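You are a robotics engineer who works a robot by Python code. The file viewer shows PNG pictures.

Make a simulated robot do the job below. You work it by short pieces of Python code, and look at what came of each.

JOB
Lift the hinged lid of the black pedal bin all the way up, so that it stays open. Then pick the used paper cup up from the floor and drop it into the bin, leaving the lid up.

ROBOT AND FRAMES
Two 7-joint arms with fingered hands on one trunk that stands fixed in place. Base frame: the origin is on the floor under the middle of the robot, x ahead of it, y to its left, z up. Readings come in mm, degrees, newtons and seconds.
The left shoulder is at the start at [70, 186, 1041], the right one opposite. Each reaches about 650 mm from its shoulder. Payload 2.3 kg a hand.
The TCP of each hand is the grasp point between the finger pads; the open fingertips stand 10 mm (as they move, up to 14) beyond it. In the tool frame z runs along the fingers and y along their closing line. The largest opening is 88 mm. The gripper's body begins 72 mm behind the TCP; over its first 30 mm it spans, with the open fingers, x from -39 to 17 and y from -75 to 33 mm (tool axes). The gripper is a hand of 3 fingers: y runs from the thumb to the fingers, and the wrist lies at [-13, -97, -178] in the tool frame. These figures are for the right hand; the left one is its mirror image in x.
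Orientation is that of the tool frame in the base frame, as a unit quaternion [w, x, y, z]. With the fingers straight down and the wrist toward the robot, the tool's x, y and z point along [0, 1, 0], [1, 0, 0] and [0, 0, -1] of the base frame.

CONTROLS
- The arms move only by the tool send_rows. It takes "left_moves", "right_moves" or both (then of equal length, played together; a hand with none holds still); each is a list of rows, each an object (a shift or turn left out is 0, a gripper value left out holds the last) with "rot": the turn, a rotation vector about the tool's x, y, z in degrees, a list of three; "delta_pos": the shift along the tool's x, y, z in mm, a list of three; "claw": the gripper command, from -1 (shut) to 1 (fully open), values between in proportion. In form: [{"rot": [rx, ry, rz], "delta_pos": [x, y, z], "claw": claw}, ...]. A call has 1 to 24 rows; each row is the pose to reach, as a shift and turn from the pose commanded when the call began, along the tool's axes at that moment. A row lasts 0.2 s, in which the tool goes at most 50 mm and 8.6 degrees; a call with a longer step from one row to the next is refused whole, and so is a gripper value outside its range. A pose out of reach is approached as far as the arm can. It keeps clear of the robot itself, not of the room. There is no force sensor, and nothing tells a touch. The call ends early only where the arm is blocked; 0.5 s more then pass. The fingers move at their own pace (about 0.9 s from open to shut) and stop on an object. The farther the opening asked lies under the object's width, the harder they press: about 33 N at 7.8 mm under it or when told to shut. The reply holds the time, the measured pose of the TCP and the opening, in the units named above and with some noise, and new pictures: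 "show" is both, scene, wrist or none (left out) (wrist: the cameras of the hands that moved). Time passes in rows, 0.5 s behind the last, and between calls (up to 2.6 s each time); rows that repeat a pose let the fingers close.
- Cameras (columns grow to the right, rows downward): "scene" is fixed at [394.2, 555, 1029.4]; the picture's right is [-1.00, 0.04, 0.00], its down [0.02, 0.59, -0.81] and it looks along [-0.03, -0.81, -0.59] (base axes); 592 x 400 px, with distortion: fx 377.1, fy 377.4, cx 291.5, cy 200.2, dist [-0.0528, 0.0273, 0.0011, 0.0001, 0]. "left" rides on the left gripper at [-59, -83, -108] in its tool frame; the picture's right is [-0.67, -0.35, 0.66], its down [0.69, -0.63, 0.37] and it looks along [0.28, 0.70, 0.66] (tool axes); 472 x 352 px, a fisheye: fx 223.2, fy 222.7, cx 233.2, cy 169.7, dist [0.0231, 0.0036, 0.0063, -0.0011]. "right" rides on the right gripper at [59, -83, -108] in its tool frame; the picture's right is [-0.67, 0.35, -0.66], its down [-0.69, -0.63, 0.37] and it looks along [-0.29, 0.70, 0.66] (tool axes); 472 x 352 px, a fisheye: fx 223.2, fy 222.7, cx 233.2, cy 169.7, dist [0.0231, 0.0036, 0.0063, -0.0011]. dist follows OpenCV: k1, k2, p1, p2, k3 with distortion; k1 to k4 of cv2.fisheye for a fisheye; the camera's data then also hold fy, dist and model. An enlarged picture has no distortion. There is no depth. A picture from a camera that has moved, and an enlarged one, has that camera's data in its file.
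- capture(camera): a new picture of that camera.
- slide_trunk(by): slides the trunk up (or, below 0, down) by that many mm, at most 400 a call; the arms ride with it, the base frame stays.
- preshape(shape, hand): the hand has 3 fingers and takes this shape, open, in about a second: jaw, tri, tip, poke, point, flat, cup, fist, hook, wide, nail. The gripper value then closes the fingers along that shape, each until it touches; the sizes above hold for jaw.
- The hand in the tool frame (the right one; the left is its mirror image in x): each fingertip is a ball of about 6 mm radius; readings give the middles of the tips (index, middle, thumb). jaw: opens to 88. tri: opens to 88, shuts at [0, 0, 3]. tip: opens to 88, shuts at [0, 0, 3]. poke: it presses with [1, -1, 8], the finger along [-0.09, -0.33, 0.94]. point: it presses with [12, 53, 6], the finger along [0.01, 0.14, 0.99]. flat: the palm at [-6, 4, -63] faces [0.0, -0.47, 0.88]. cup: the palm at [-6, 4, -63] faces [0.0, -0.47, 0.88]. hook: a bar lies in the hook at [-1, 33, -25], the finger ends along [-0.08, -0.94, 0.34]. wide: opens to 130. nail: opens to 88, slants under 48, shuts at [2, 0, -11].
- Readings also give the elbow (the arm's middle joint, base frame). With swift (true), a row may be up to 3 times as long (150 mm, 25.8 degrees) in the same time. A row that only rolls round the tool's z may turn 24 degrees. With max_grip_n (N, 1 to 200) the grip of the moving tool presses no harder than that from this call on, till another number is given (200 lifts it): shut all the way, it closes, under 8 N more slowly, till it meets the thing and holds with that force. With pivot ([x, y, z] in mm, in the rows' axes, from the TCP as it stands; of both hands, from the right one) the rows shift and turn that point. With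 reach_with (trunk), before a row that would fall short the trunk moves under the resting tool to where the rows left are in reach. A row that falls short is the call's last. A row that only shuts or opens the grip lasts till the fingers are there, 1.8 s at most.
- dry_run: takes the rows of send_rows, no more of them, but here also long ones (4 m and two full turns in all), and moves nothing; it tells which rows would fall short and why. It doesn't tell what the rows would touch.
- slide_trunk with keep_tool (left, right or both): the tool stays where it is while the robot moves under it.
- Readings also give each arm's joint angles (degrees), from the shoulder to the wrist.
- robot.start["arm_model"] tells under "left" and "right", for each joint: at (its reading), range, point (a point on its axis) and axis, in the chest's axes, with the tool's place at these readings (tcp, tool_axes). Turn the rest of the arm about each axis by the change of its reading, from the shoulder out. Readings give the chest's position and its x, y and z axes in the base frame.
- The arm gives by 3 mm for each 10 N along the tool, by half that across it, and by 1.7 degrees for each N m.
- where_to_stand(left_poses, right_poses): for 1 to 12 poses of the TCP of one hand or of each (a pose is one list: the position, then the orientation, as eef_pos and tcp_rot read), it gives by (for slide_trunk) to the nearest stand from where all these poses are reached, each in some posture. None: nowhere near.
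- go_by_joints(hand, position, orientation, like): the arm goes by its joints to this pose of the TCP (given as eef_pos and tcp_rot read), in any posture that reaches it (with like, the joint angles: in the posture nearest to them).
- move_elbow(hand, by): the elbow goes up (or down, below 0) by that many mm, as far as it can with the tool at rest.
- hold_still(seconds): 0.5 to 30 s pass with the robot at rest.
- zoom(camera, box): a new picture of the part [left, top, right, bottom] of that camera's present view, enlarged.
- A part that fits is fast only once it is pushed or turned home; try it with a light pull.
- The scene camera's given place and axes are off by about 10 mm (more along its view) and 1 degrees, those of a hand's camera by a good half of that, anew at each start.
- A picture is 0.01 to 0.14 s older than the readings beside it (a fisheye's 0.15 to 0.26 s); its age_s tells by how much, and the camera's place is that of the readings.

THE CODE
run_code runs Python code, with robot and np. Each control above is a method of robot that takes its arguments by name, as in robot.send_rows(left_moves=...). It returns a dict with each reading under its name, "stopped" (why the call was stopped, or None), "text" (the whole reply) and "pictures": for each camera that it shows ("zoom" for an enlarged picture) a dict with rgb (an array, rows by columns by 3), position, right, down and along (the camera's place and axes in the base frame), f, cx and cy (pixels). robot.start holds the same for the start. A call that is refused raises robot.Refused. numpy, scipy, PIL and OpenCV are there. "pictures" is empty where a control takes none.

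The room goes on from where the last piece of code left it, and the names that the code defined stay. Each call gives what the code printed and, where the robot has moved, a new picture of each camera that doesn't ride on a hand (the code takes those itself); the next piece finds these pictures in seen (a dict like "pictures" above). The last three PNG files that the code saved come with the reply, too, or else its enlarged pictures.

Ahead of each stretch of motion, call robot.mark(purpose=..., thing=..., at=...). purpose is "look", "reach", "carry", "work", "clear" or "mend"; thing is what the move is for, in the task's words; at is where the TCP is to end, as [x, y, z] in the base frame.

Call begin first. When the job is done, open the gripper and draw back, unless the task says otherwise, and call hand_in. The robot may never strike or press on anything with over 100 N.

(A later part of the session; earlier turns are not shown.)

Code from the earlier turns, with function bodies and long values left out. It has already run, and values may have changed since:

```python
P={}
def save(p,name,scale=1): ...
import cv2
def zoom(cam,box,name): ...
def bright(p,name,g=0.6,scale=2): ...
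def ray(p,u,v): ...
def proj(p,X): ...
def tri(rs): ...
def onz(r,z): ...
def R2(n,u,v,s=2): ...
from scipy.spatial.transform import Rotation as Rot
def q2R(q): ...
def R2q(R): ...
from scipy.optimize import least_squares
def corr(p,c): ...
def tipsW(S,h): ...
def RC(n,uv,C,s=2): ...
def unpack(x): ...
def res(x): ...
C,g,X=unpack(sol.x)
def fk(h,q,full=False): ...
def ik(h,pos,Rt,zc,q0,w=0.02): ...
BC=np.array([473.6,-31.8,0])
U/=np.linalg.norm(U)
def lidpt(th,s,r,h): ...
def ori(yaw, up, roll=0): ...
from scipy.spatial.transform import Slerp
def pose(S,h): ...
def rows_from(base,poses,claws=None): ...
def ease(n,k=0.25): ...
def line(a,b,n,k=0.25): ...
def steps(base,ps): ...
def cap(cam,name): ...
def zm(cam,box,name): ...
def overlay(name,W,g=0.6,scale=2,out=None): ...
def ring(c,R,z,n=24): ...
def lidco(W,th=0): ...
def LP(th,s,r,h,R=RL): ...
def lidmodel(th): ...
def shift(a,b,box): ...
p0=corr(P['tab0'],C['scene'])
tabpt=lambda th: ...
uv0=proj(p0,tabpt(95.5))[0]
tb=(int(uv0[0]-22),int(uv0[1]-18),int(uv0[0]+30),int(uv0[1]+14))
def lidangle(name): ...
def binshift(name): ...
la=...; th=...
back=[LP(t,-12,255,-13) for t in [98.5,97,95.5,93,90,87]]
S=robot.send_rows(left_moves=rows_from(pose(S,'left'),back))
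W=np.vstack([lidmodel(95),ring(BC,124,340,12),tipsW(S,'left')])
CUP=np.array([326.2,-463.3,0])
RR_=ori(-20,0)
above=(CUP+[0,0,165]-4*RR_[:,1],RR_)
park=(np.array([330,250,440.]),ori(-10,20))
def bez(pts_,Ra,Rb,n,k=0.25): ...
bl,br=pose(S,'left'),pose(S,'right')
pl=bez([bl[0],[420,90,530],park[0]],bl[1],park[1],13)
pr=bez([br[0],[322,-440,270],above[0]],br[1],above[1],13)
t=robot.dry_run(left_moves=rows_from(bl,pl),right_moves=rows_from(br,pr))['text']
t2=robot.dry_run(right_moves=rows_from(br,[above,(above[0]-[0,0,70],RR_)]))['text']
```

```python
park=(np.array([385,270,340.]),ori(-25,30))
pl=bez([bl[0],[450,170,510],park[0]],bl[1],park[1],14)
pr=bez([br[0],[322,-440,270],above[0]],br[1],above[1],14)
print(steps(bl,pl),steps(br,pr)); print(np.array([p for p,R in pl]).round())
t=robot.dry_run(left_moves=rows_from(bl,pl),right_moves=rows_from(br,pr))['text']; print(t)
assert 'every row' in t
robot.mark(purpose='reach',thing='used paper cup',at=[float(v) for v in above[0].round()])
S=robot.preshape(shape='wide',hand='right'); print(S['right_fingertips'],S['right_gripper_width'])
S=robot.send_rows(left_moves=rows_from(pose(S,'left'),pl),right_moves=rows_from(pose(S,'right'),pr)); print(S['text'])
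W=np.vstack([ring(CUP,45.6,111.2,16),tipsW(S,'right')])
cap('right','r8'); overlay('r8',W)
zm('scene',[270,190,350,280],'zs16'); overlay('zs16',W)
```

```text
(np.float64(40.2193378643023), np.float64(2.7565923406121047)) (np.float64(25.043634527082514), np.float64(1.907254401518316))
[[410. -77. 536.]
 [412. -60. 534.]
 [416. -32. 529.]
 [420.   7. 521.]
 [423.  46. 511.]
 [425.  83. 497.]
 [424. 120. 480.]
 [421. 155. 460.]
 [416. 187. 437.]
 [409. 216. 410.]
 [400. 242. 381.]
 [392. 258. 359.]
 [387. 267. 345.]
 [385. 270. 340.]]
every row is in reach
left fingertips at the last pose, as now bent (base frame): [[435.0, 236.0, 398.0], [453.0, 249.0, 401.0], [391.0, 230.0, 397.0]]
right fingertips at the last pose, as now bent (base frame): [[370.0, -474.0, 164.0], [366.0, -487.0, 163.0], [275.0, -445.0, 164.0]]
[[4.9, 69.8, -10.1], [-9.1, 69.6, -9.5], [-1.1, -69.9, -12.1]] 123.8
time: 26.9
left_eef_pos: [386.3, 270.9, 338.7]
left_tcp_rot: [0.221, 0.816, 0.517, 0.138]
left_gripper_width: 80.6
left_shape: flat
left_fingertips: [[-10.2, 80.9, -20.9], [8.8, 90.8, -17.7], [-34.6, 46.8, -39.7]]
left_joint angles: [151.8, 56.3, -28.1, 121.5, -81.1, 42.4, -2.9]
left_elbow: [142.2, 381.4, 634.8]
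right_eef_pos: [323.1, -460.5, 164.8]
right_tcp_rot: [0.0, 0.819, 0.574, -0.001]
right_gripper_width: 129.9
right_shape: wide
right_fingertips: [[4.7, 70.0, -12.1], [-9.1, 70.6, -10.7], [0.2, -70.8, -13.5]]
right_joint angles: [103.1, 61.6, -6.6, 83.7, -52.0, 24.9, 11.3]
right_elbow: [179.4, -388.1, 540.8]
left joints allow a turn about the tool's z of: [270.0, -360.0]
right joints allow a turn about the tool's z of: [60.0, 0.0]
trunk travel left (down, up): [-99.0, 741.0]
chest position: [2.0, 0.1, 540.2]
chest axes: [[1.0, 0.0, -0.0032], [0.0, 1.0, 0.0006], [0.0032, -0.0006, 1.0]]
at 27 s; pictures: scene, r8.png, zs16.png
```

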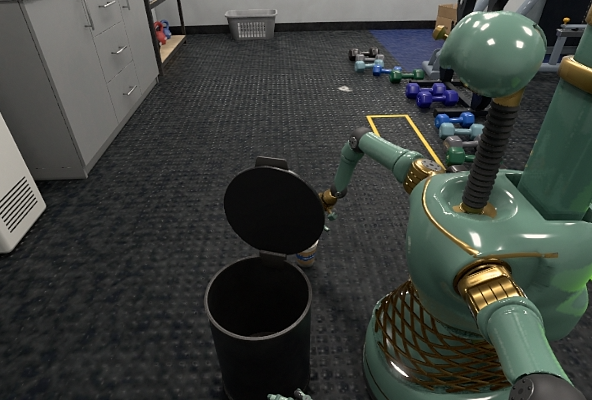

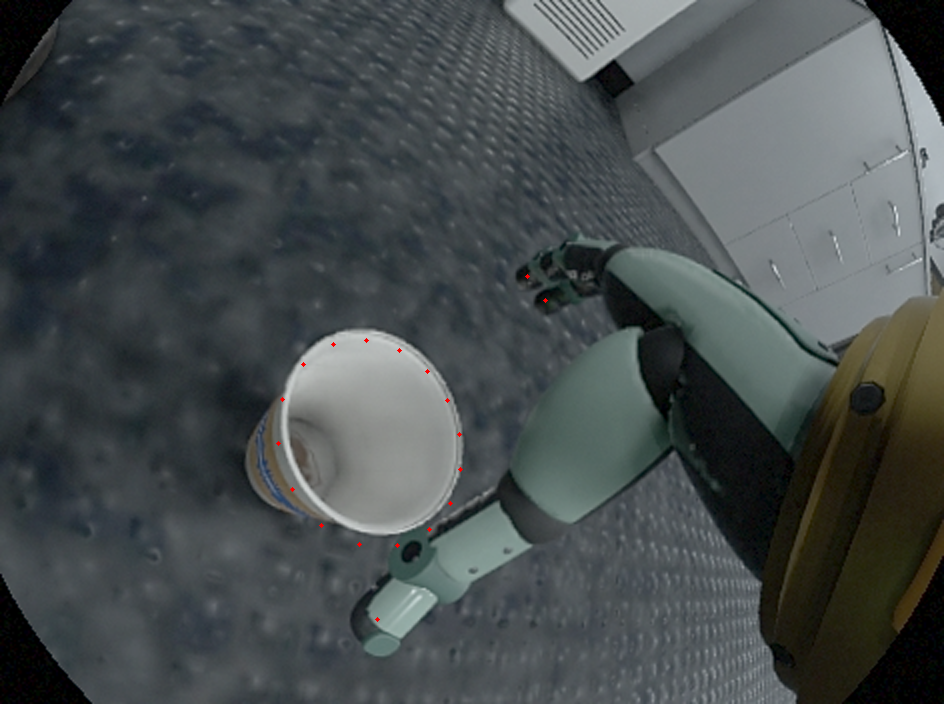

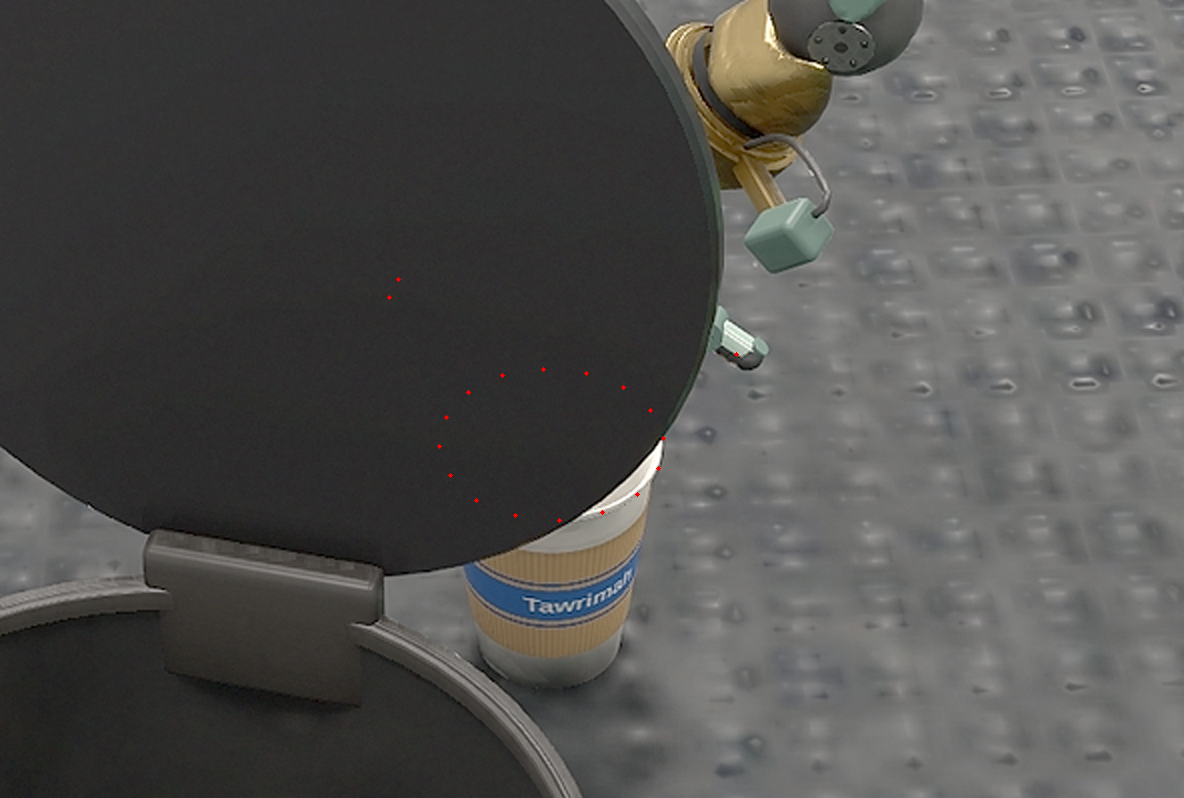

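```python
def rimpts(name,seed,thr=130):
    gimg=cv2.cvtColor(P[name]['rgb'],cv2.COLOR_RGB2GRAY); m=(cv2.GaussianBlur(gimg,(3,3),0)>thr).astype(np.uint8)
    return m
zm('right',[110,150,245,280],'zr9'); overlay('zr9',None,g=0.8)
p=corr(P['r8'],C['right'])
uvs=[(355,328),(315,345),(290,378),(281,425),(292,470),(320,510),(355,531),(385,536),(425,524),(452,490),(463,440),(452,392),(420,352),(390,334)]
def f(x):
    r=[]
    for u,v in uvs:
        o,d=ray(p,(u+.5)/2-.5,(v+.5)/2-.5); W=o+d*(x[2]-o[2])/d[2]; r.append(np.hypot(*(W[:2]-x[:2]))-x[3])
    return np.r_[r,(x[3]-45.6)*3]
s=least_squares(f,[326,-463,111,45.6]); print(s.x,s.fun)
Pp,Rr=pose(S,'right'); print(Rr.T@(s.x[:3]-Pp))
```

```text
[ 330.83 -462.5   113.34   45.59] [ 0.4  -0.36 -0.42 -0.1  -0.09  0.31  0.29  0.28  0.21 -0.99 -0.27  0.67 -0.06  0.07 -0.02]
[ 0.84  8.   51.45]
at 27 s; pictures: zr9.png
```

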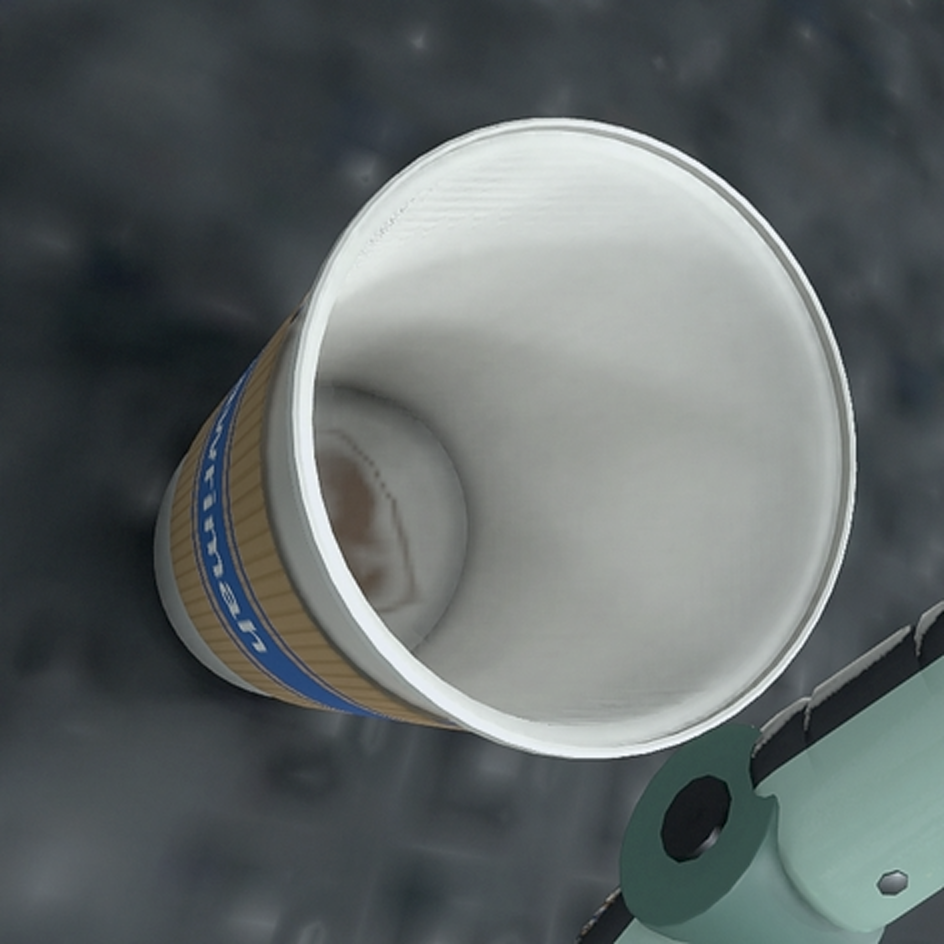

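```python
CUP=np.array([330.3,-462.6,0])
grasp=(CUP+[0,0,95]-4.5*RR_[:,1]+1*RR_[:,0],RR_)
br=pose(S,'right'); ps=line(br,grasp,5,0.35)
rows=rows_from(br,ps+[grasp],[1,1,1,0.9,0.85,-1])
print(robot.dry_run(right_moves=rows)['text'])
robot.mark(purpose='reach',thing='used paper cup',at=[float(v) for v in grasp[0].round()])
S=robot.send_rows(right_moves=rows,max_grip_n=5); print(S['text'])
cap('right','r10'); overlay('r10',tipsW(S,'right'))
zm('scene',[280,215,340,275],'zs17'); overlay('zs17',tipsW(S,'right'))
```

```text
every row is in reach
right fingertips at the last pose, as now bent (base frame): [[393.0, -481.0, 108.0], [389.0, -494.0, 107.0], [259.0, -437.0, 108.0]]
time: 29.9
left_eef_pos: [386.3, 271.0, 338.7]
left_tcp_rot: [0.221, 0.816, 0.517, 0.138]
left_gripper_width: 80.6
left_shape: flat
left_fingertips: [[-10.2, 80.9, -20.9], [8.8, 90.8, -17.7], [-34.6, 46.8, -39.7]]
left_joint angles: [151.8, 56.3, -28.0, 121.5, -81.0, 42.3, -2.9]
left_elbow: [142.2, 381.4, 634.8]
right_eef_pos: [328.1, -459.2, 94.0]
right_tcp_rot: [0.001, 0.819, 0.574, 0.0]
right_gripper_width: 96.7
right_shape: wide
right_fingertips: [[5.6, 49.9, 1.3], [-9.2, 47.4, 2.7], [-0.3, -61.0, -4.2]]
right_joint angles: [69.2, 53.3, 13.1, 61.6, -56.0, 28.4, 26.2]
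right_elbow: [195.7, -367.6, 470.9]
right joints allow a turn about the tool's z of: [50.0, -30.0]
trunk travel left (down, up): [-99.0, 741.0]
chest position: [1.9, 0.4, 540.2]
chest axes: [[1.0, 0.0001, -0.0029], [-0.0001, 1.0, 0.0], [0.0029, 0.0, 1.0]]
at 30 s; pictures: scene, r10.png, zs17.png
```

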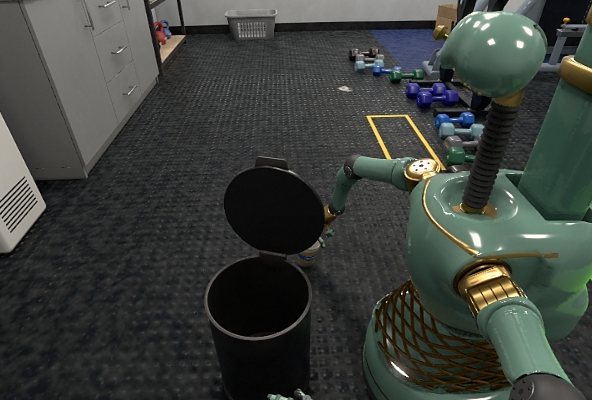

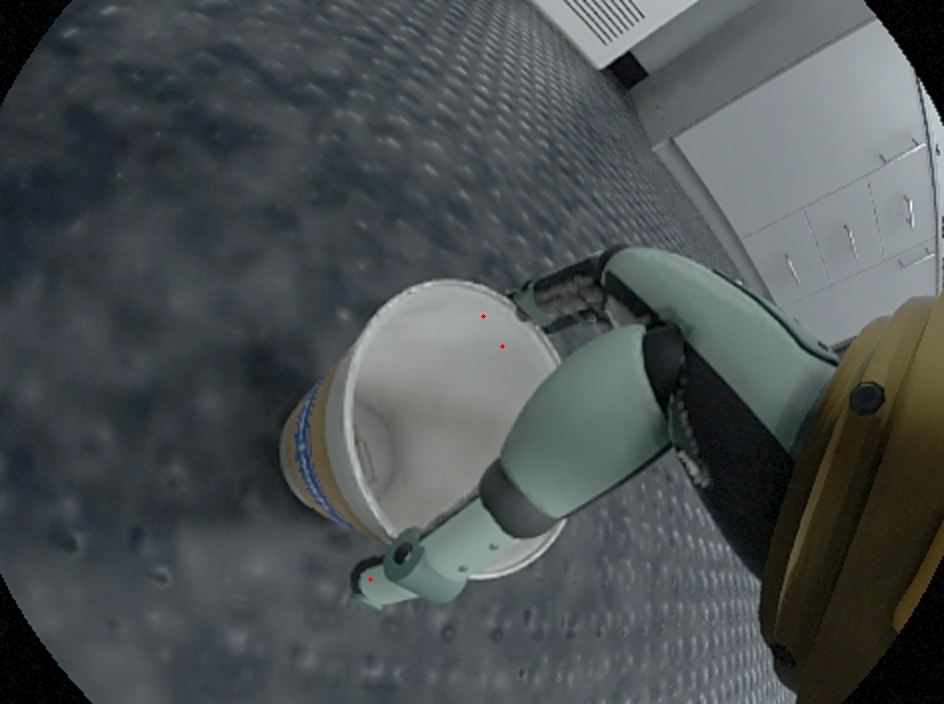

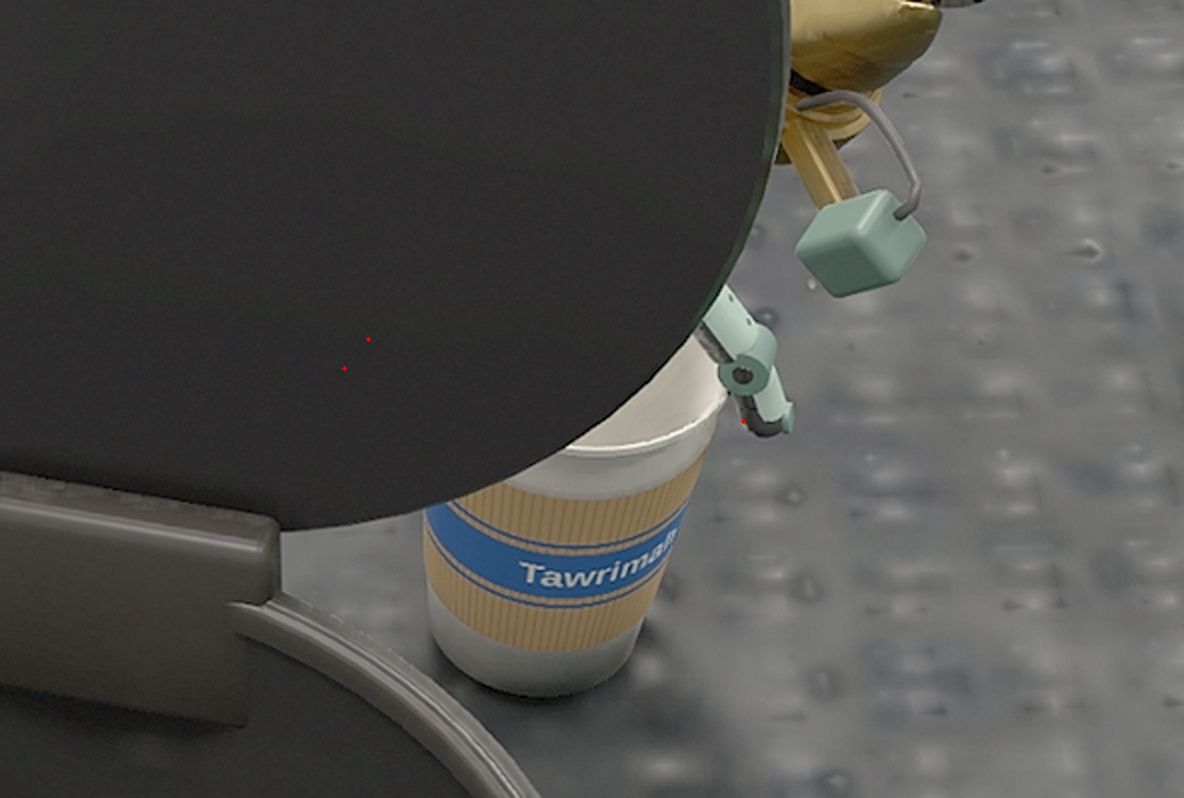

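```python
br=pose(S,'right'); up=(br[0]+[0,0,110],RR_)
ps=[(br[0]+[0,0,z],RR_) for z in [5,15,32,55,80,100,110]]
robot.mark(purpose='carry',thing='used paper cup',at=[float(v) for v in up[0].round()])
S=robot.send_rows(right_moves=rows_from(br,ps)); print(S['text'])
cap('right','r11'); overlay('r11',tipsW(S,'right'))
```

```text
time: 31.8
left_eef_pos: [386.3, 270.7, 338.8]
left_tcp_rot: [0.221, 0.816, 0.517, 0.138]
left_gripper_width: 80.6
left_shape: flat
left_fingertips: [[-10.2, 80.9, -20.9], [8.8, 90.8, -17.7], [-34.6, 46.8, -39.7]]
left_joint angles: [151.8, 56.2, -28.0, 121.6, -81.0, 42.3, -2.9]
left_elbow: [142.2, 381.4, 634.8]
right_eef_pos: [326.9, -461.7, 205.2]
right_tcp_rot: [-0.001, 0.819, 0.574, -0.001]
right_gripper_width: 90.4
right_shape: wide
right_fingertips: [[4.9, 47.8, 3.2], [-8.7, 19.0, 3.3], [0.0, -67.2, -10.1]]
right_joint angles: [123.6, 60.7, -20.9, 91.9, -51.1, 21.1, 8.5]
right_elbow: [170.4, -389.8, 578.8]
right joints allow a turn about the tool's z of: [130.0, 0.0]
trunk travel left (down, up): [-99.0, 741.0]
chest position: [2.0, 0.1, 540.2]
chest axes: [[1.0, 0.0, -0.0031], [0.0, 1.0, 0.0007], [0.0031, -0.0007, 1.0]]
at 32 s; pictures: scene, r11.png
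```

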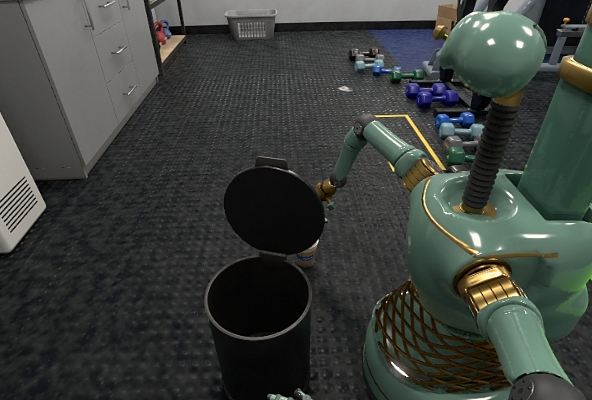

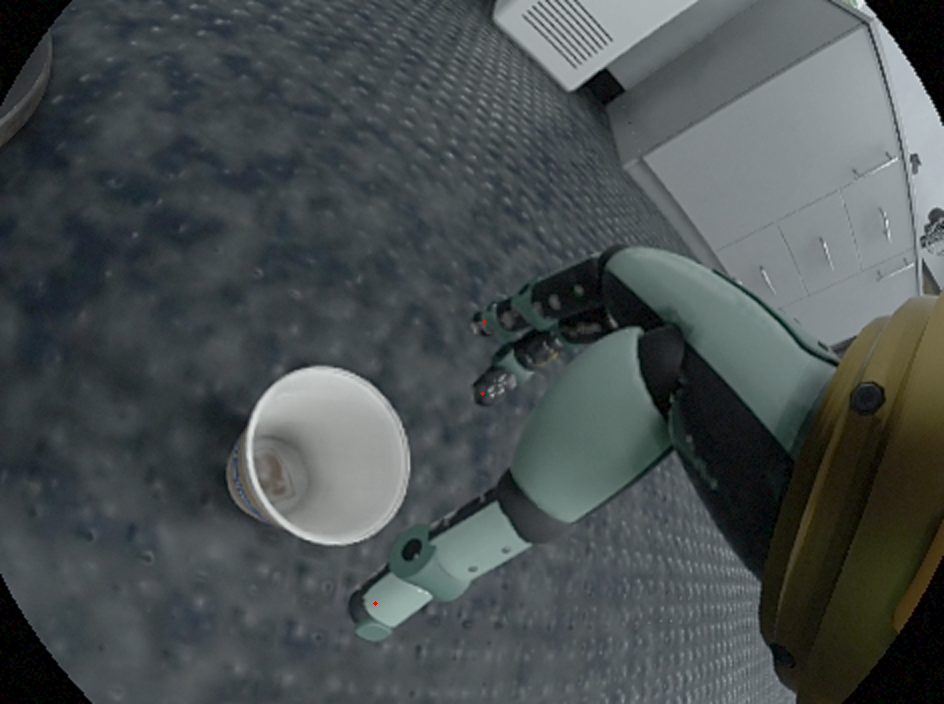

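```python
p=cap('right','r12')
z=zm('right',[100,170,220,285],'zr12'); overlay('zr12',None,g=0.8)
gimg=cv2.cvtColor(z['rgb'],cv2.COLOR_RGB2GRAY)
overlay('r12',ring(CUP,45.6,113,16))
zm('scene',[280,215,340,275],'zs18'); overlay('zs18',ring(CUP,45.6,113,16))
```

```text
at 35 s; pictures: zr12.png, r12.png, zs18.png
```

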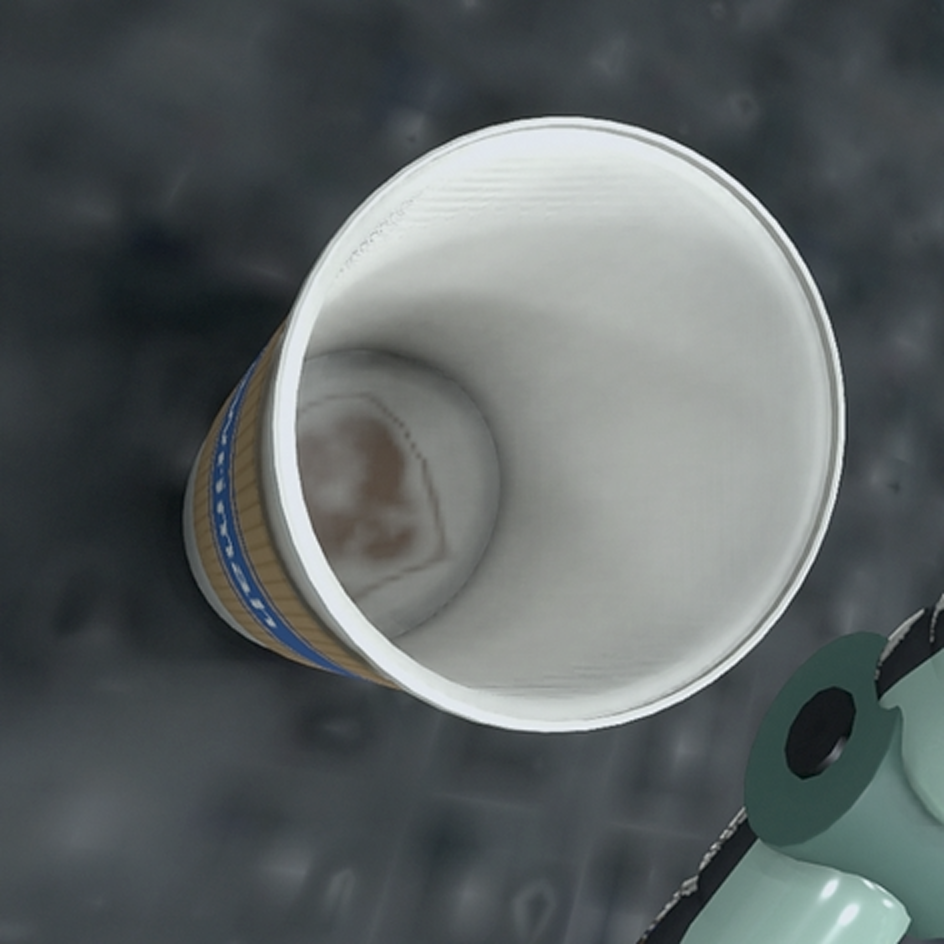

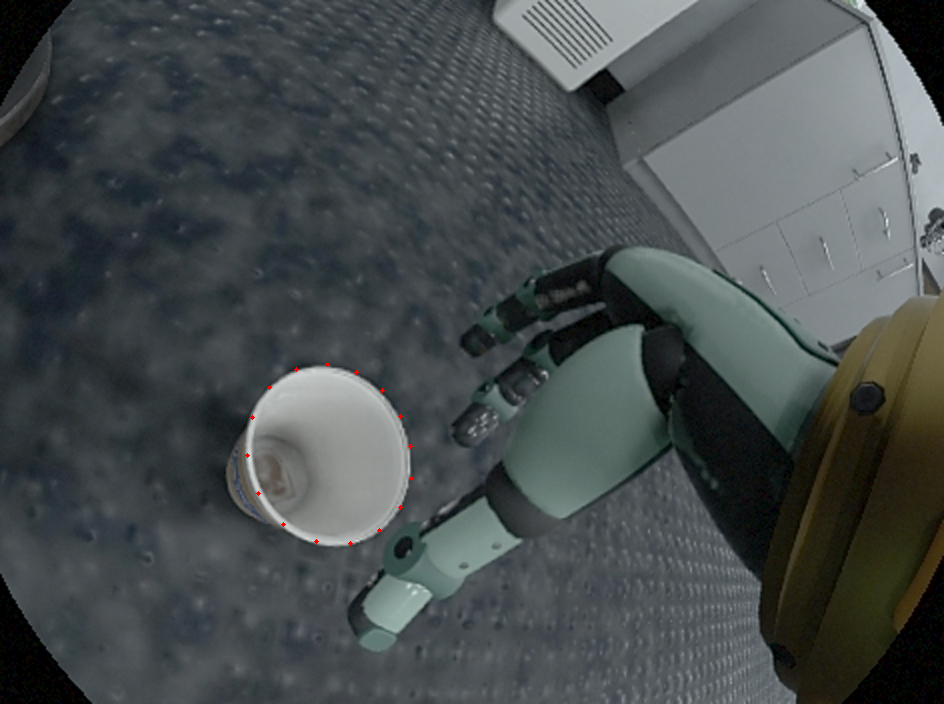

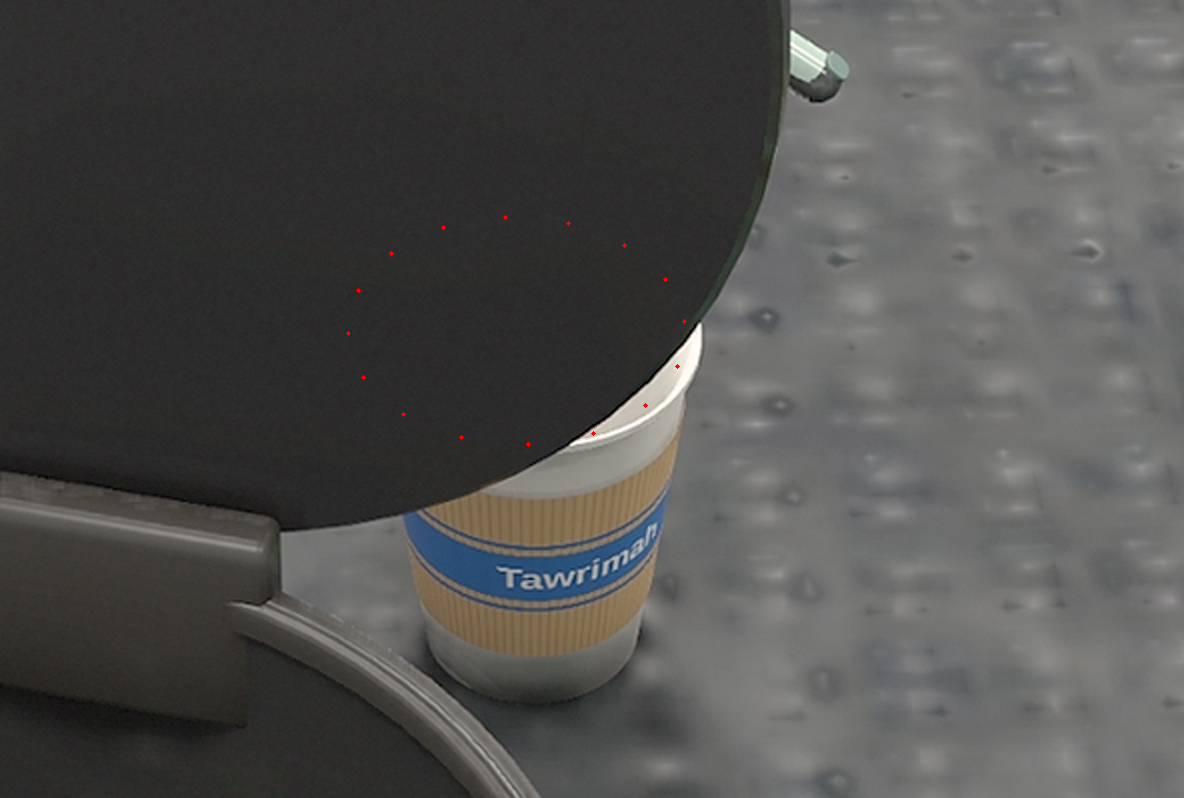

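```python
p=corr(P['zr12'],C['right'])
uvs=[(560,116),(680,143),(780,225),(835,340),(845,440),(810,580),(720,680),(620,725),(540,731),(420,697),(325,615),(273,480),(282,350),(340,230),(440,147)]
s=least_squares(f,[326,-463,111,45.6]); print(s.x,np.abs(s.fun).max())
CUP=np.array([s.x[0]-1,s.x[1],0]); 
RP=ori(-20,6.5); hd=np.array([np.cos(np.radians(-20)),np.sin(np.radians(-20)),0])
pinch=(CUP-41.5*hd+[0,0,94]+1*RP[:,0],RP)
over=(pinch[0]-45*RP[:,2],RP); print(pinch[0],over[0])
br=pose(S,'right'); ps=line(br,over,6,0.35)
print(robot.dry_run(right_moves=rows_from(br,ps+[pinch]))['text'])
robot.mark(purpose='mend',thing='used paper cup',at=[float(v) for v in pinch[0].round()])
S=robot.send_rows(right_moves=rows_from(br,ps,[-0.38]*6),max_grip_n=15); print(S['text'])
cap('right','r13'); overlay('r13',np.vstack([ring(CUP,45.6,112.5,16),tipsW(S,'right')]))
```

```text
[ 329.01 -463.36  111.07   45.6 ] 0.6756101277704616
[ 289.36 -448.22   94.  ] [ 284.57 -446.48  138.71]
every row is in reach
right fingertips at the last pose, as now bent (base frame): [[290.0, -443.0, 91.0], [287.0, -457.0, 91.0], [225.0, -424.0, 96.0]]
time: 38.6
left_eef_pos: [386.3, 270.7, 338.9]
left_tcp_rot: [0.221, 0.816, 0.516, 0.139]
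left_gripper_width: 80.6
left_shape: flat
left_fingertips: [[-10.2, 80.9, -20.9], [8.8, 90.8, -17.7], [-34.6, 46.8, -39.7]]
left_joint angles: [153.2, 55.1, -28.9, 122.1, -81.1, 42.3, -2.0]
left_elbow: [143.4, 379.6, 636.0]
right_eef_pos: [284.3, -445.5, 139.1]
right_tcp_rot: [0.048, 0.821, 0.569, 0.034]
right_gripper_width: 41.1
right_shape: wide
right_fingertips: [[5.2, 25.5, 3.6], [-8.7, 24.9, 2.7], [-0.2, -28.5, 2.8]]
right_joint angles: [91.7, 68.1, 0.0, 91.0, -46.4, 43.0, -1.7]
right_elbow: [155.8, -397.9, 515.0]
right joints allow a turn about the tool's z of: [160.0, -80.0]
trunk travel left (down, up): [-99.0, 741.0]
chest position: [1.5, -0.5, 535.1]
chest axes: [[1.0, 0.0, -0.0028], [0.0, 1.0, 0.0006], [0.0028, -0.0006, 1.0]]
at 39 s; pictures: scene, r13.png
```

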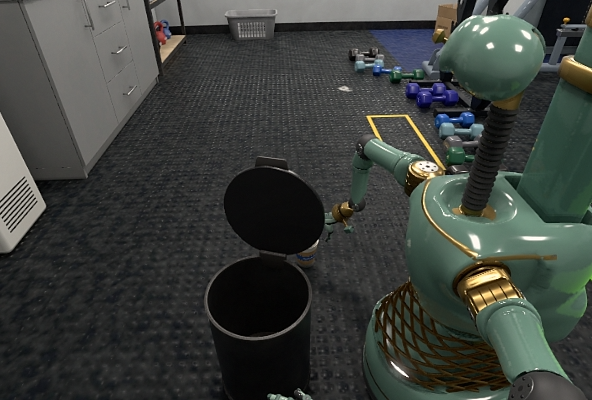

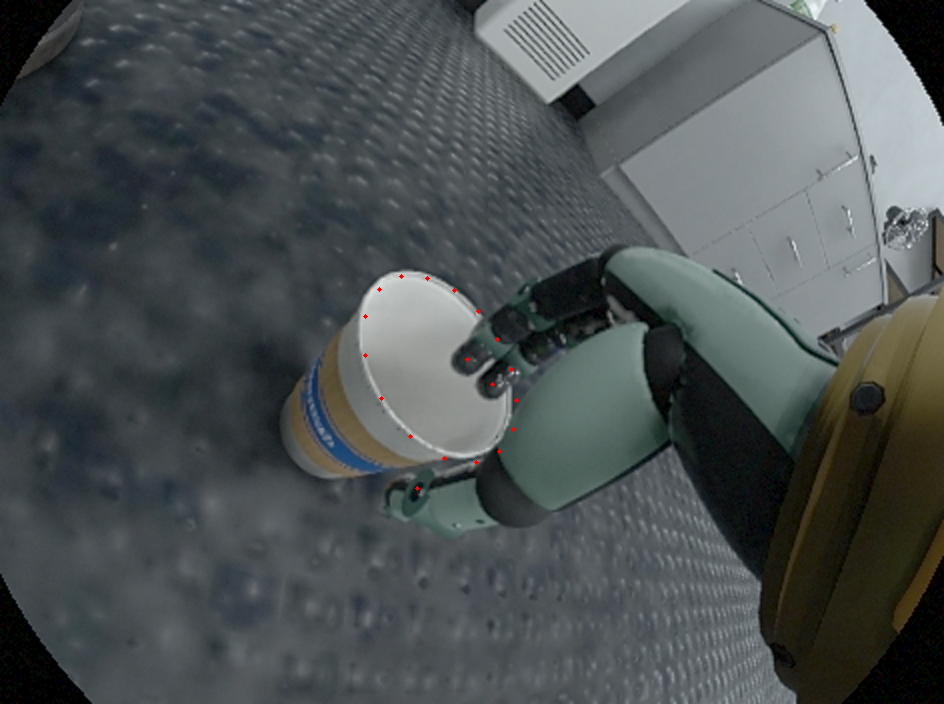

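```python
pinch=(pinch[0]+1.5*hd-[0,0,1],RP)
br=pose(S,'right'); ps=line(br,pinch,4,0.35)
robot.mark(purpose='mend',thing='used paper cup',at=[float(v) for v in pinch[0].round()])
S=robot.send_rows(right_moves=rows_from(br,ps+[pinch],[None]*4+[-1]),max_grip_n=15); print(S['text'])
cap('right','r14'); overlay('r14',tipsW(S,'right'))
zm('scene',[280,215,340,275],'zs19'); overlay('zs19',tipsW(S,'right'))
```

```text
time: 42.1
left_eef_pos: [386.3, 270.7, 338.8]
left_tcp_rot: [0.221, 0.816, 0.516, 0.139]
left_gripper_width: 80.6
left_shape: flat
left_fingertips: [[-10.2, 80.9, -20.9], [8.8, 90.8, -17.7], [-34.6, 46.8, -39.7]]
left_joint angles: [153.2, 55.1, -28.9, 122.2, -81.1, 42.3, -2.0]
left_elbow: [143.4, 379.6, 636.0]
right_eef_pos: [291.1, -450.0, 92.4]
right_tcp_rot: [0.047, 0.818, 0.573, 0.035]
right_gripper_width: 0.0
right_shape: wide
right_fingertips: [[5.0, 5.5, 3.4], [-9.5, 5.7, 3.3], [0.7, -4.5, 3.1]]
right_joint angles: [67.2, 58.2, 13.2, 74.2, -46.4, 45.2, 10.6]
right_elbow: [179.7, -379.8, 466.1]
right joints allow a turn about the tool's z of: [140.0, -50.0]
trunk travel left (down, up): [-94.0, 746.0]
chest position: [1.6, -0.5, 535.1]
chest axes: [[1.0, 0.0, -0.0029], [0.0, 1.0, 0.0005], [0.0029, -0.0005, 1.0]]
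at 42 s; pictures: scene, r14.png, zs19.png
```

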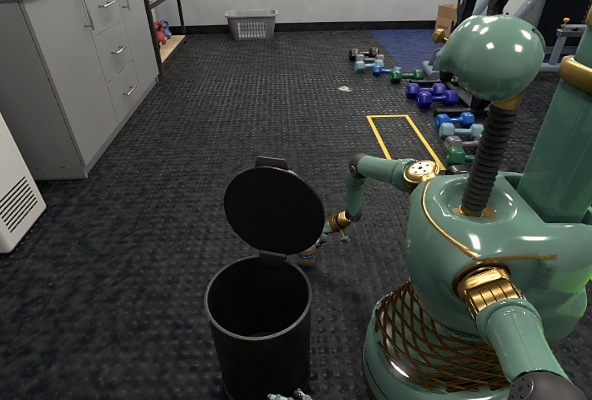

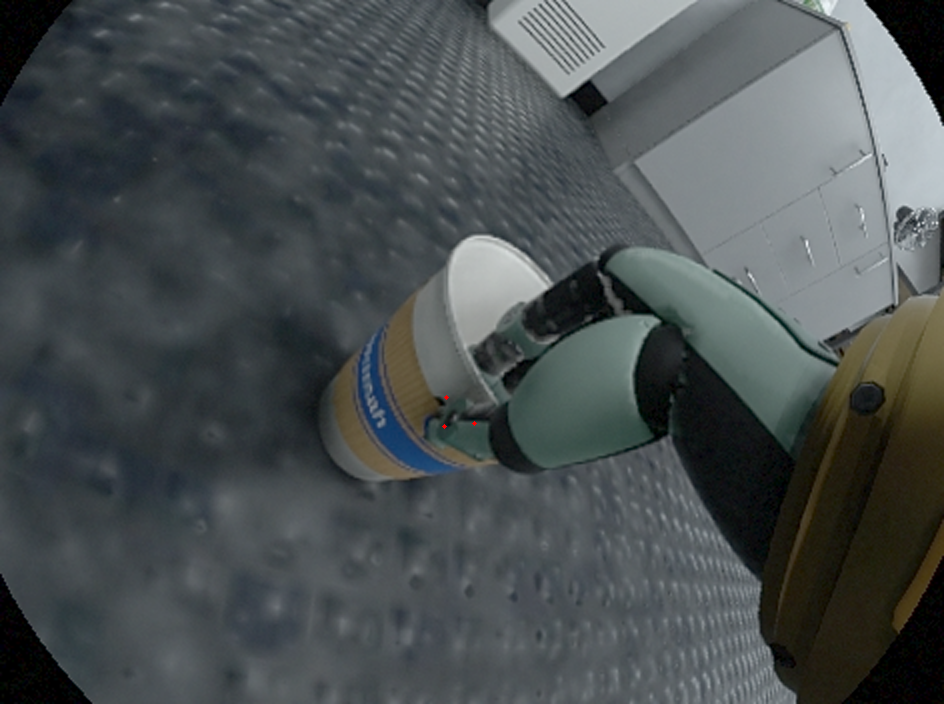

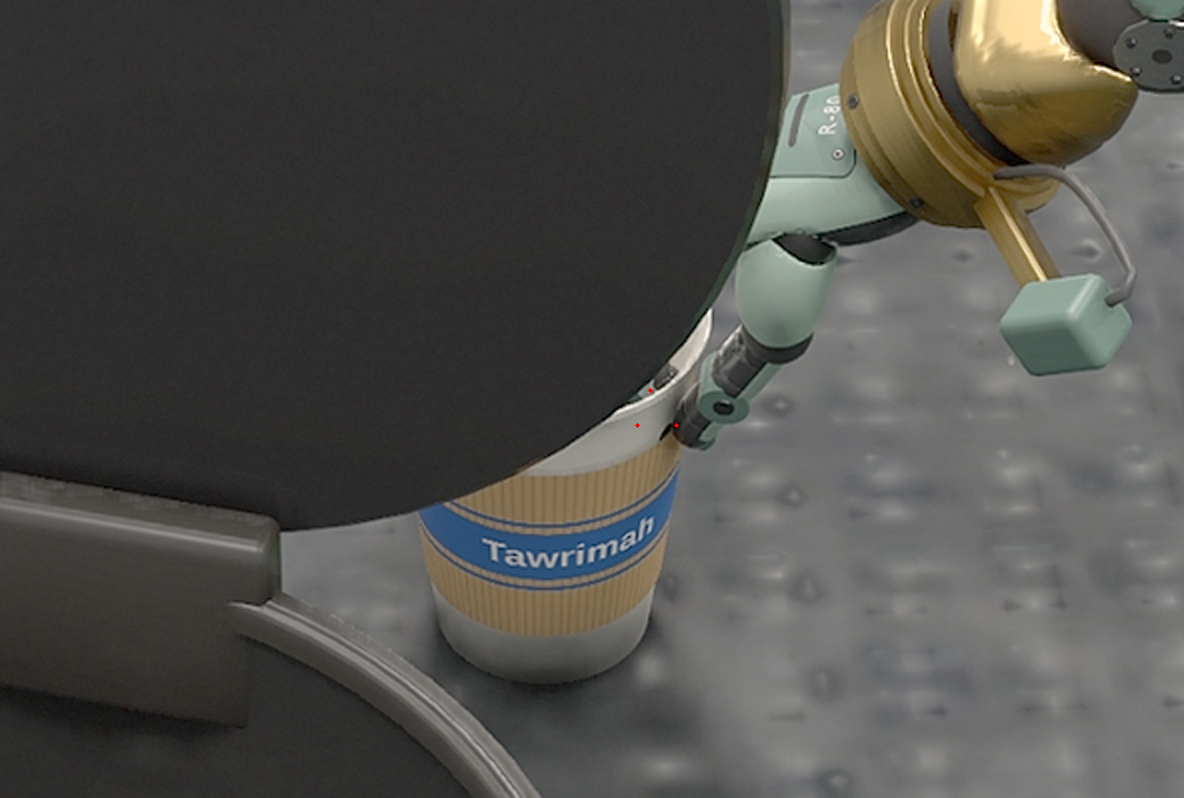

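```python
br=pose(S,'right')
ps=[(br[0]+[0,0,z],RP) for z in [5,16,35,60,85,102,110]]
robot.mark(purpose='carry',thing='used paper cup',at=[float(v) for v in ps[-1][0].round()])
S=robot.send_rows(right_moves=rows_from(br,ps)); print(S['text'])
cap('right','r15'); overlay('r15',tipsW(S,'right'))
```

```text
time: 44.0
left_eef_pos: [386.4, 270.7, 338.8]
left_tcp_rot: [0.221, 0.816, 0.516, 0.139]
left_gripper_width: 80.6
left_shape: flat
left_fingertips: [[-10.2, 80.9, -20.9], [8.8, 90.8, -17.7], [-34.6, 46.8, -39.7]]
left_joint angles: [153.3, 55.0, -29.0, 122.2, -81.1, 42.3, -1.9]
left_elbow: [143.4, 379.6, 636.0]
right_eef_pos: [291.4, -449.0, 202.9]
right_tcp_rot: [0.044, 0.817, 0.574, 0.03]
right_gripper_width: 0.0
right_shape: wide
right_fingertips: [[6.6, 6.5, 3.1], [-9.5, 5.7, 3.3], [1.1, -4.4, 3.6]]
right_joint angles: [130.4, 63.5, -33.3, 104.3, -47.4, 38.7, -1.1]
right_elbow: [150.5, -398.3, 578.9]
right joints allow a turn about the tool's z of: [190.0, -110.0]
trunk travel left (down, up): [-94.0, 746.0]
chest position: [1.5, -0.5, 534.6]
chest axes: [[1.0, 0.0, -0.0028], [0.0, 1.0, 0.0006], [0.0028, -0.0006, 1.0]]
at 44 s; pictures: scene, r15.png
```

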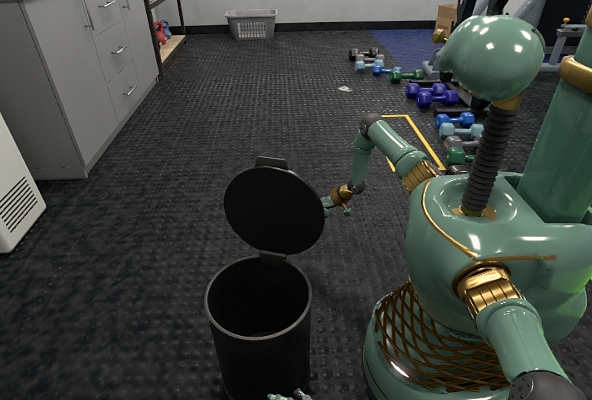

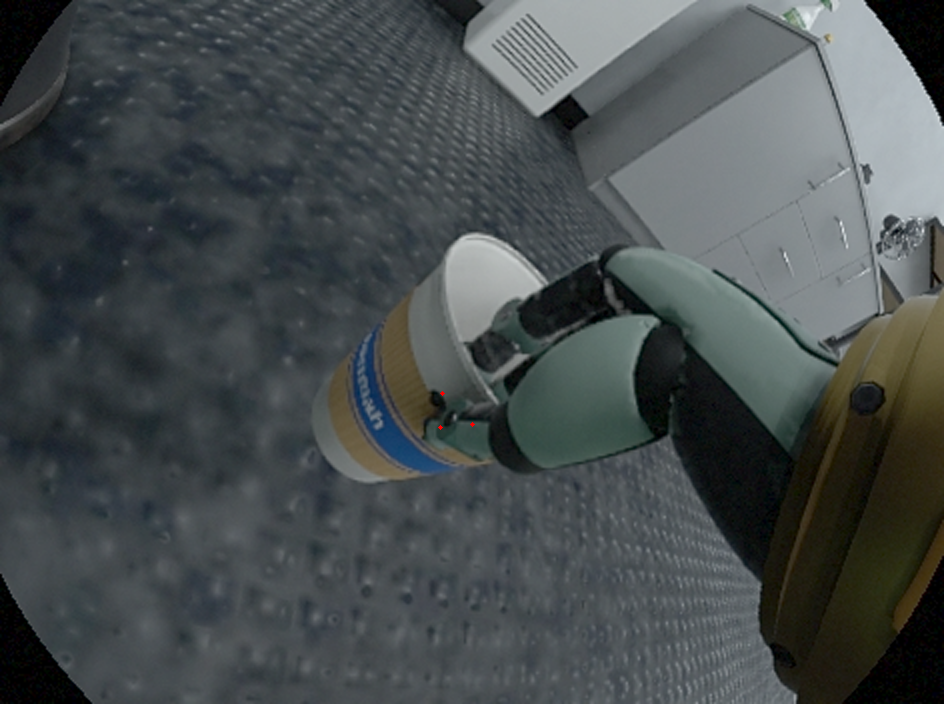

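```python
from scipy.interpolate import CubicSpline
from scipy.spatial import cKDTree
BC2=np.array([467.6,-31,0])
def spl(wp,Ra,Rb,n,k=0.2):
    wp=np.array(wp,float); d=np.r_[0,np.cumsum(np.linalg.norm(np.diff(wp,axis=0),axis=1))]
    c=CubicSpline(d,wp,bc_type='natural')(np.linspace(0,d[-1],600)); L=np.r_[0,np.cumsum(np.linalg.norm(np.diff(c,axis=0),axis=1))]
    sl=Slerp([0,1],Rot.from_matrix([Ra,Rb]))
    return [(np.array([np.interp(t*L[-1],L,c[:,j]) for j in range(3)]),sl(min(t,1)).as_matrix()) for t in ease(n,k)]
lidpts=[lidpt(95.5,r*np.cos(t),122.6+r*np.sin(t),h) for r in np.linspace(0,126,14) for t in np.linspace(0,2*np.pi,72) for h in (-10,3+28*(1-(r/126)**2))]
lidpts+=[lidpt(95.5,s_,r,-3) for s_ in np.linspace(-38,38,9) for r in (250,258,268)]
obst=cKDTree(np.vstack([lidpts,ring(BC2,116,345,90),ring(BC2,125,345,90)]))
cupT=np.vstack([ring(CUP,R_,z_,16) for R_,z_ in [(31,0),(36,37),(41,74),(46,112)]]+[[CUP]]); cupT=(cupT-pinch[0])@RP
handT=np.array([[59,-83,-108],[-13,-97,-178],[-8,-60,-130],[0,-30,-75],[0,25,-65]])
def clear(ps): return [(int(obst.query(cupT@R.T+p)[0].min()),int(obst.query(handT@R.T+p)[0].min())) for p,R in ps]
TZ=350; RD=ori(5,6.5); hd2=np.array([np.cos(np.radians(5)),np.sin(np.radians(5)),0])
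drop=BC2-39*hd2+[0,0,425]
br=pose(S,'right'); start=br[0]+[0,0,TZ]
wp=[start,[325,-340,680],[358,-205,752],[385,-105,745],[418,-45,660],drop+[0,0,130]]
path=spl(wp,RP,RD,20); print(steps((start,RP),path)); print(clear(path)); print(drop)
down=line(path[-1],(drop,RD),5,0.3); print(clear(down))
print(robot.dry_run(right_moves=rows_from(br,[(p-[0,0,TZ],R) for p,R in path+[down[-1]]]))['text'])
```

```text
(np.float64(40.83566496396043), np.float64(1.562500000000018))
[(244, 260), (237, 256), (222, 249), (203, 241), (178, 236), (152, 232), (126, 221), (98, 213), (65, 207), (41, 204), (42, 202), (38, 201), (45, 194), (62, 181), (78, 164), (86, 144), (87, 129), (86, 118), (85, 112), (85, 110)]
[428.75 -34.4  425.  ]
[(84, 106), (81, 99), (77, 85), (74, 77), (73, 76)]
right hand would fall short: row 8, 9, 10, 11, 12, 13 (row 8: joint 4 at its end (1 is at the shoulder); short by 22.0 mm and 1.0 degrees; another posture of the arm reaches the last pose; with reach_with the robot looks for a place from which the rows are in reach)
right fingertips at the last pose, as now bent (base frame): [[434.0, -28.0, 72.0], [434.0, -44.0, 72.0], [423.0, -34.0, 71.0]]
at 44 s; pictures: scene
```

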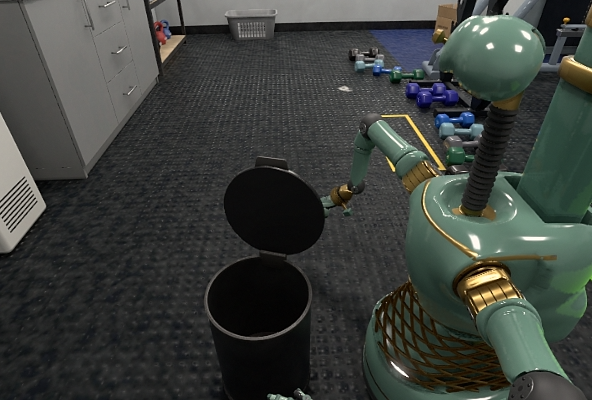

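```python
for wp in ([start,[365,-350,680],[415,-230,752],[428,-125,748],[430,-50,665],drop+[0,0,130]],
           [start,[380,-355,680],[440,-240,752],[450,-130,750],[438,-50,665],drop+[0,0,130]]):
    path=spl(wp,RP,RD,21); print(steps((start,RP),path)); print(clear(path))
    t=robot.dry_run(right_moves=rows_from(br,[(p-[0,0,TZ],R) for p,R in path+[down[-1]]]))['text']; print(t)
    if 'every row' in t: break
```

```text
(np.float64(39.38379665797087), np.float64(1.4872521246459134))
[(245, 260), (237, 255), (225, 247), (207, 235), (184, 225), (160, 220), (136, 219), (110, 214), (79, 209), (51, 206), (41, 205), (43, 203), (38, 200), (51, 189), (67, 174), (81, 157), (87, 139), (87, 127), (86, 118), (85, 112), (85, 110)]
right hand would fall short: row 15 (row 15: the arm would meet the robot's body; short by 40.0 mm and 1.0 degrees; another posture of the arm reaches the last pose; with reach_with the robot looks for a place from which the rows are in reach)
right fingertips at the last pose, as now bent (base frame): [[434.0, -28.0, 72.0], [434.0, -44.0, 72.0], [423.0, -34.0, 71.0]]
(np.float64(40.276475030798565), np.float64(1.4872521246459134))
[(245, 260), (237, 255), (225, 245), (207, 233), (185, 223), (161, 216), (137, 215), (113, 214), (84, 209), (57, 207), (44, 205), (45, 205), (42, 202), (55, 191), (69, 175), (83, 158), (88, 140), (88, 127), (86, 118), (86, 112), (85, 110)]
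right hand would fall short: row 15 (row 15: the arm would meet the robot's body; short by 41.0 mm and 1.0 degrees; another posture of the arm reaches the last pose; with reach_with the robot looks for a place from which the rows are in reach)
right fingertips at the last pose, as now bent (base frame): [[434.0, -28.0, 72.0], [434.0, -44.0, 72.0], [423.0, -34.0, 71.0]]
at 44 s; pictures: scene
```

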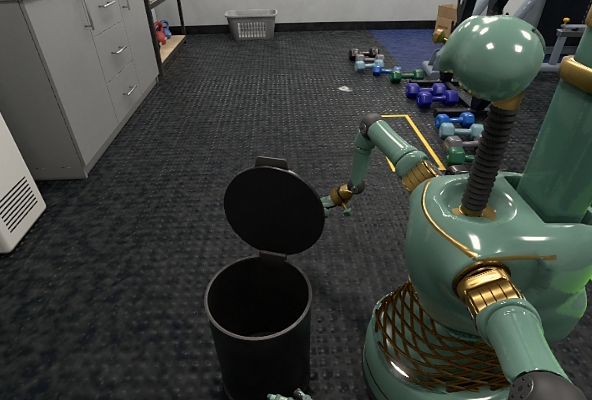

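```python
ok=[]
for TZ_ in (350,390):
  for yaw in (15,25,35):
    RD_=ori(yaw,6.5); h2=np.array([np.cos(np.radians(yaw)),np.sin(np.radians(yaw)),0])
    dr=BC2-39*h2+[0,0,430]; st=br[0]+[0,0,TZ_]
    wp=[st,[365,-355,690],[420,-240,755],[435,-135,752],[dr[0],dr[1]-12,665],dr+[0,0,130]]
    pa=spl(wp,RP,RD_,21); cl=np.array(clear(pa+line(pa[-1],(dr,RD_),5))).min(0)
    t=robot.dry_run(right_moves=rows_from(br,[(p-[0,0,TZ_],R) for p,R in pa+[(dr,RD_)]]))['text']
    print(TZ_,yaw,cl,steps((st,RP),pa),t.split('\n')[0])
```

```text
350 15 [41 58] (np.float64(39.52274333274909), np.float64(2.082152974504265)) right hand would fall short: row 16 (row 16: the arm would meet the robot's body; short by 29.0 mm and 2.0 degrees; another posture of the arm reaches the last pose; with reach_with the robot looks for a place from which the rows are in reach)
350 25 [42 37] (np.float64(39.25486642600044), np.float64(2.6770538243626154)) every row is in reach
350 35 [44 20] (np.float64(39.02166957362252), np.float64(3.271954674220975)) every row is in reach
390 15 [41 58] (np.float64(37.82335706066664), np.float64(2.082152974504265)) every row is in reach
390 25 [43 37] (np.float64(37.555822453020646), np.float64(2.6770538243626154)) every row is in reach
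390 35 [45 20] (np.float64(37.32298684510083), np.float64(3.271954674220975)) every row is in reach
at 44 s; pictures: scene
```

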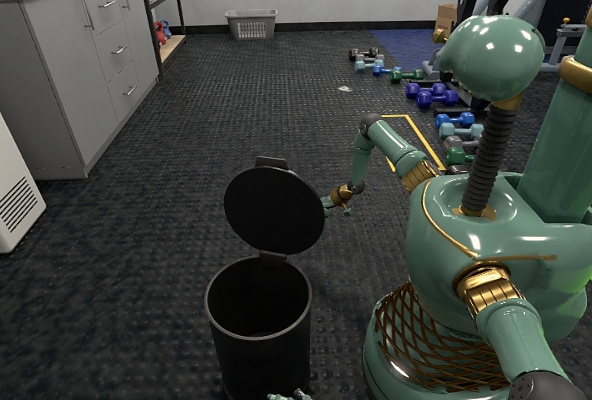

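```python
yaw=10; RD=ori(yaw,6.5); hd2=np.array([np.cos(np.radians(yaw)),np.sin(np.radians(yaw)),0])
drop=BC2+10*U-39*hd2+[0,0,450]
robot.mark(purpose='carry',thing='used paper cup',at=[float(v) for v in drop.round()])
S=robot.slide_trunk(by=390); print(S['text'])
br=pose(S,'right')
wp=[br[0],[365,-355,695],[420,-240,757],[435,-132,753],[drop[0],drop[1]-14,670],drop+[0,0,115]]
path=spl(wp,br[1],RD,21); down=line(path[-1],(drop,RD),5,0.3); print(steps(br,path),clear(path+down))
print(robot.dry_run(right_moves=rows_from(br,path+[down[-1]]))['text'])
cap('right','r16'); overlay('r16',lidmodel(95.5))
```

```text
time: 49.1
left_eef_pos: [386.5, 271.0, 727.6]
left_tcp_rot: [0.221, 0.816, 0.516, 0.139]
left_gripper_width: 80.6
left_shape: flat
left_fingertips: [[-10.2, 80.9, -20.9], [8.8, 90.8, -17.7], [-34.6, 46.8, -39.7]]
left_joint angles: [153.5, 54.9, -29.4, 122.4, -81.1, 42.6, -2.0]
left_elbow: [143.5, 380.4, 1025.2]
right_eef_pos: [291.6, -449.7, 591.3]
right_tcp_rot: [0.044, 0.817, 0.574, 0.03]
right_gripper_width: 0.0
right_shape: wide
right_fingertips: [[5.6, 5.0, 3.0], [-9.6, 3.5, 3.2], [1.1, -4.4, 3.6]]
right_joint angles: [130.1, 63.4, -33.2, 104.1, -47.6, 38.8, -0.7]
right_elbow: [152.2, -395.3, 967.0]
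trunk travel left (down, up): [-484.0, 356.0]
chest position: [2.7, -0.3, 925.2]
chest axes: [[1.0, 0.0, -0.0029], [0.0, 1.0, 0.0007], [0.0029, -0.0007, 1.0]]
(np.float64(38.3618872167994), np.float64(1.7743538604617402)) [(250, 271), (242, 265), (228, 257), (208, 247), (183, 239), (159, 234), (134, 230), (104, 222), (74, 216), (52, 212), (47, 209), (45, 206), (43, 202), (59, 191), (75, 179), (91, 165), (98, 148), (99, 134), (97, 126), (97, 119), (96, 117), (95, 113), (92, 106), (89, 92), (78, 82), (76, 80)]
every row is in reach
right fingertips at the last pose, as now bent (base frame): [[436.0, -21.0, 448.0], [438.0, -37.0, 448.0], [427.0, -28.0, 447.0]]
at 49 s; pictures: scene, r16.png
```

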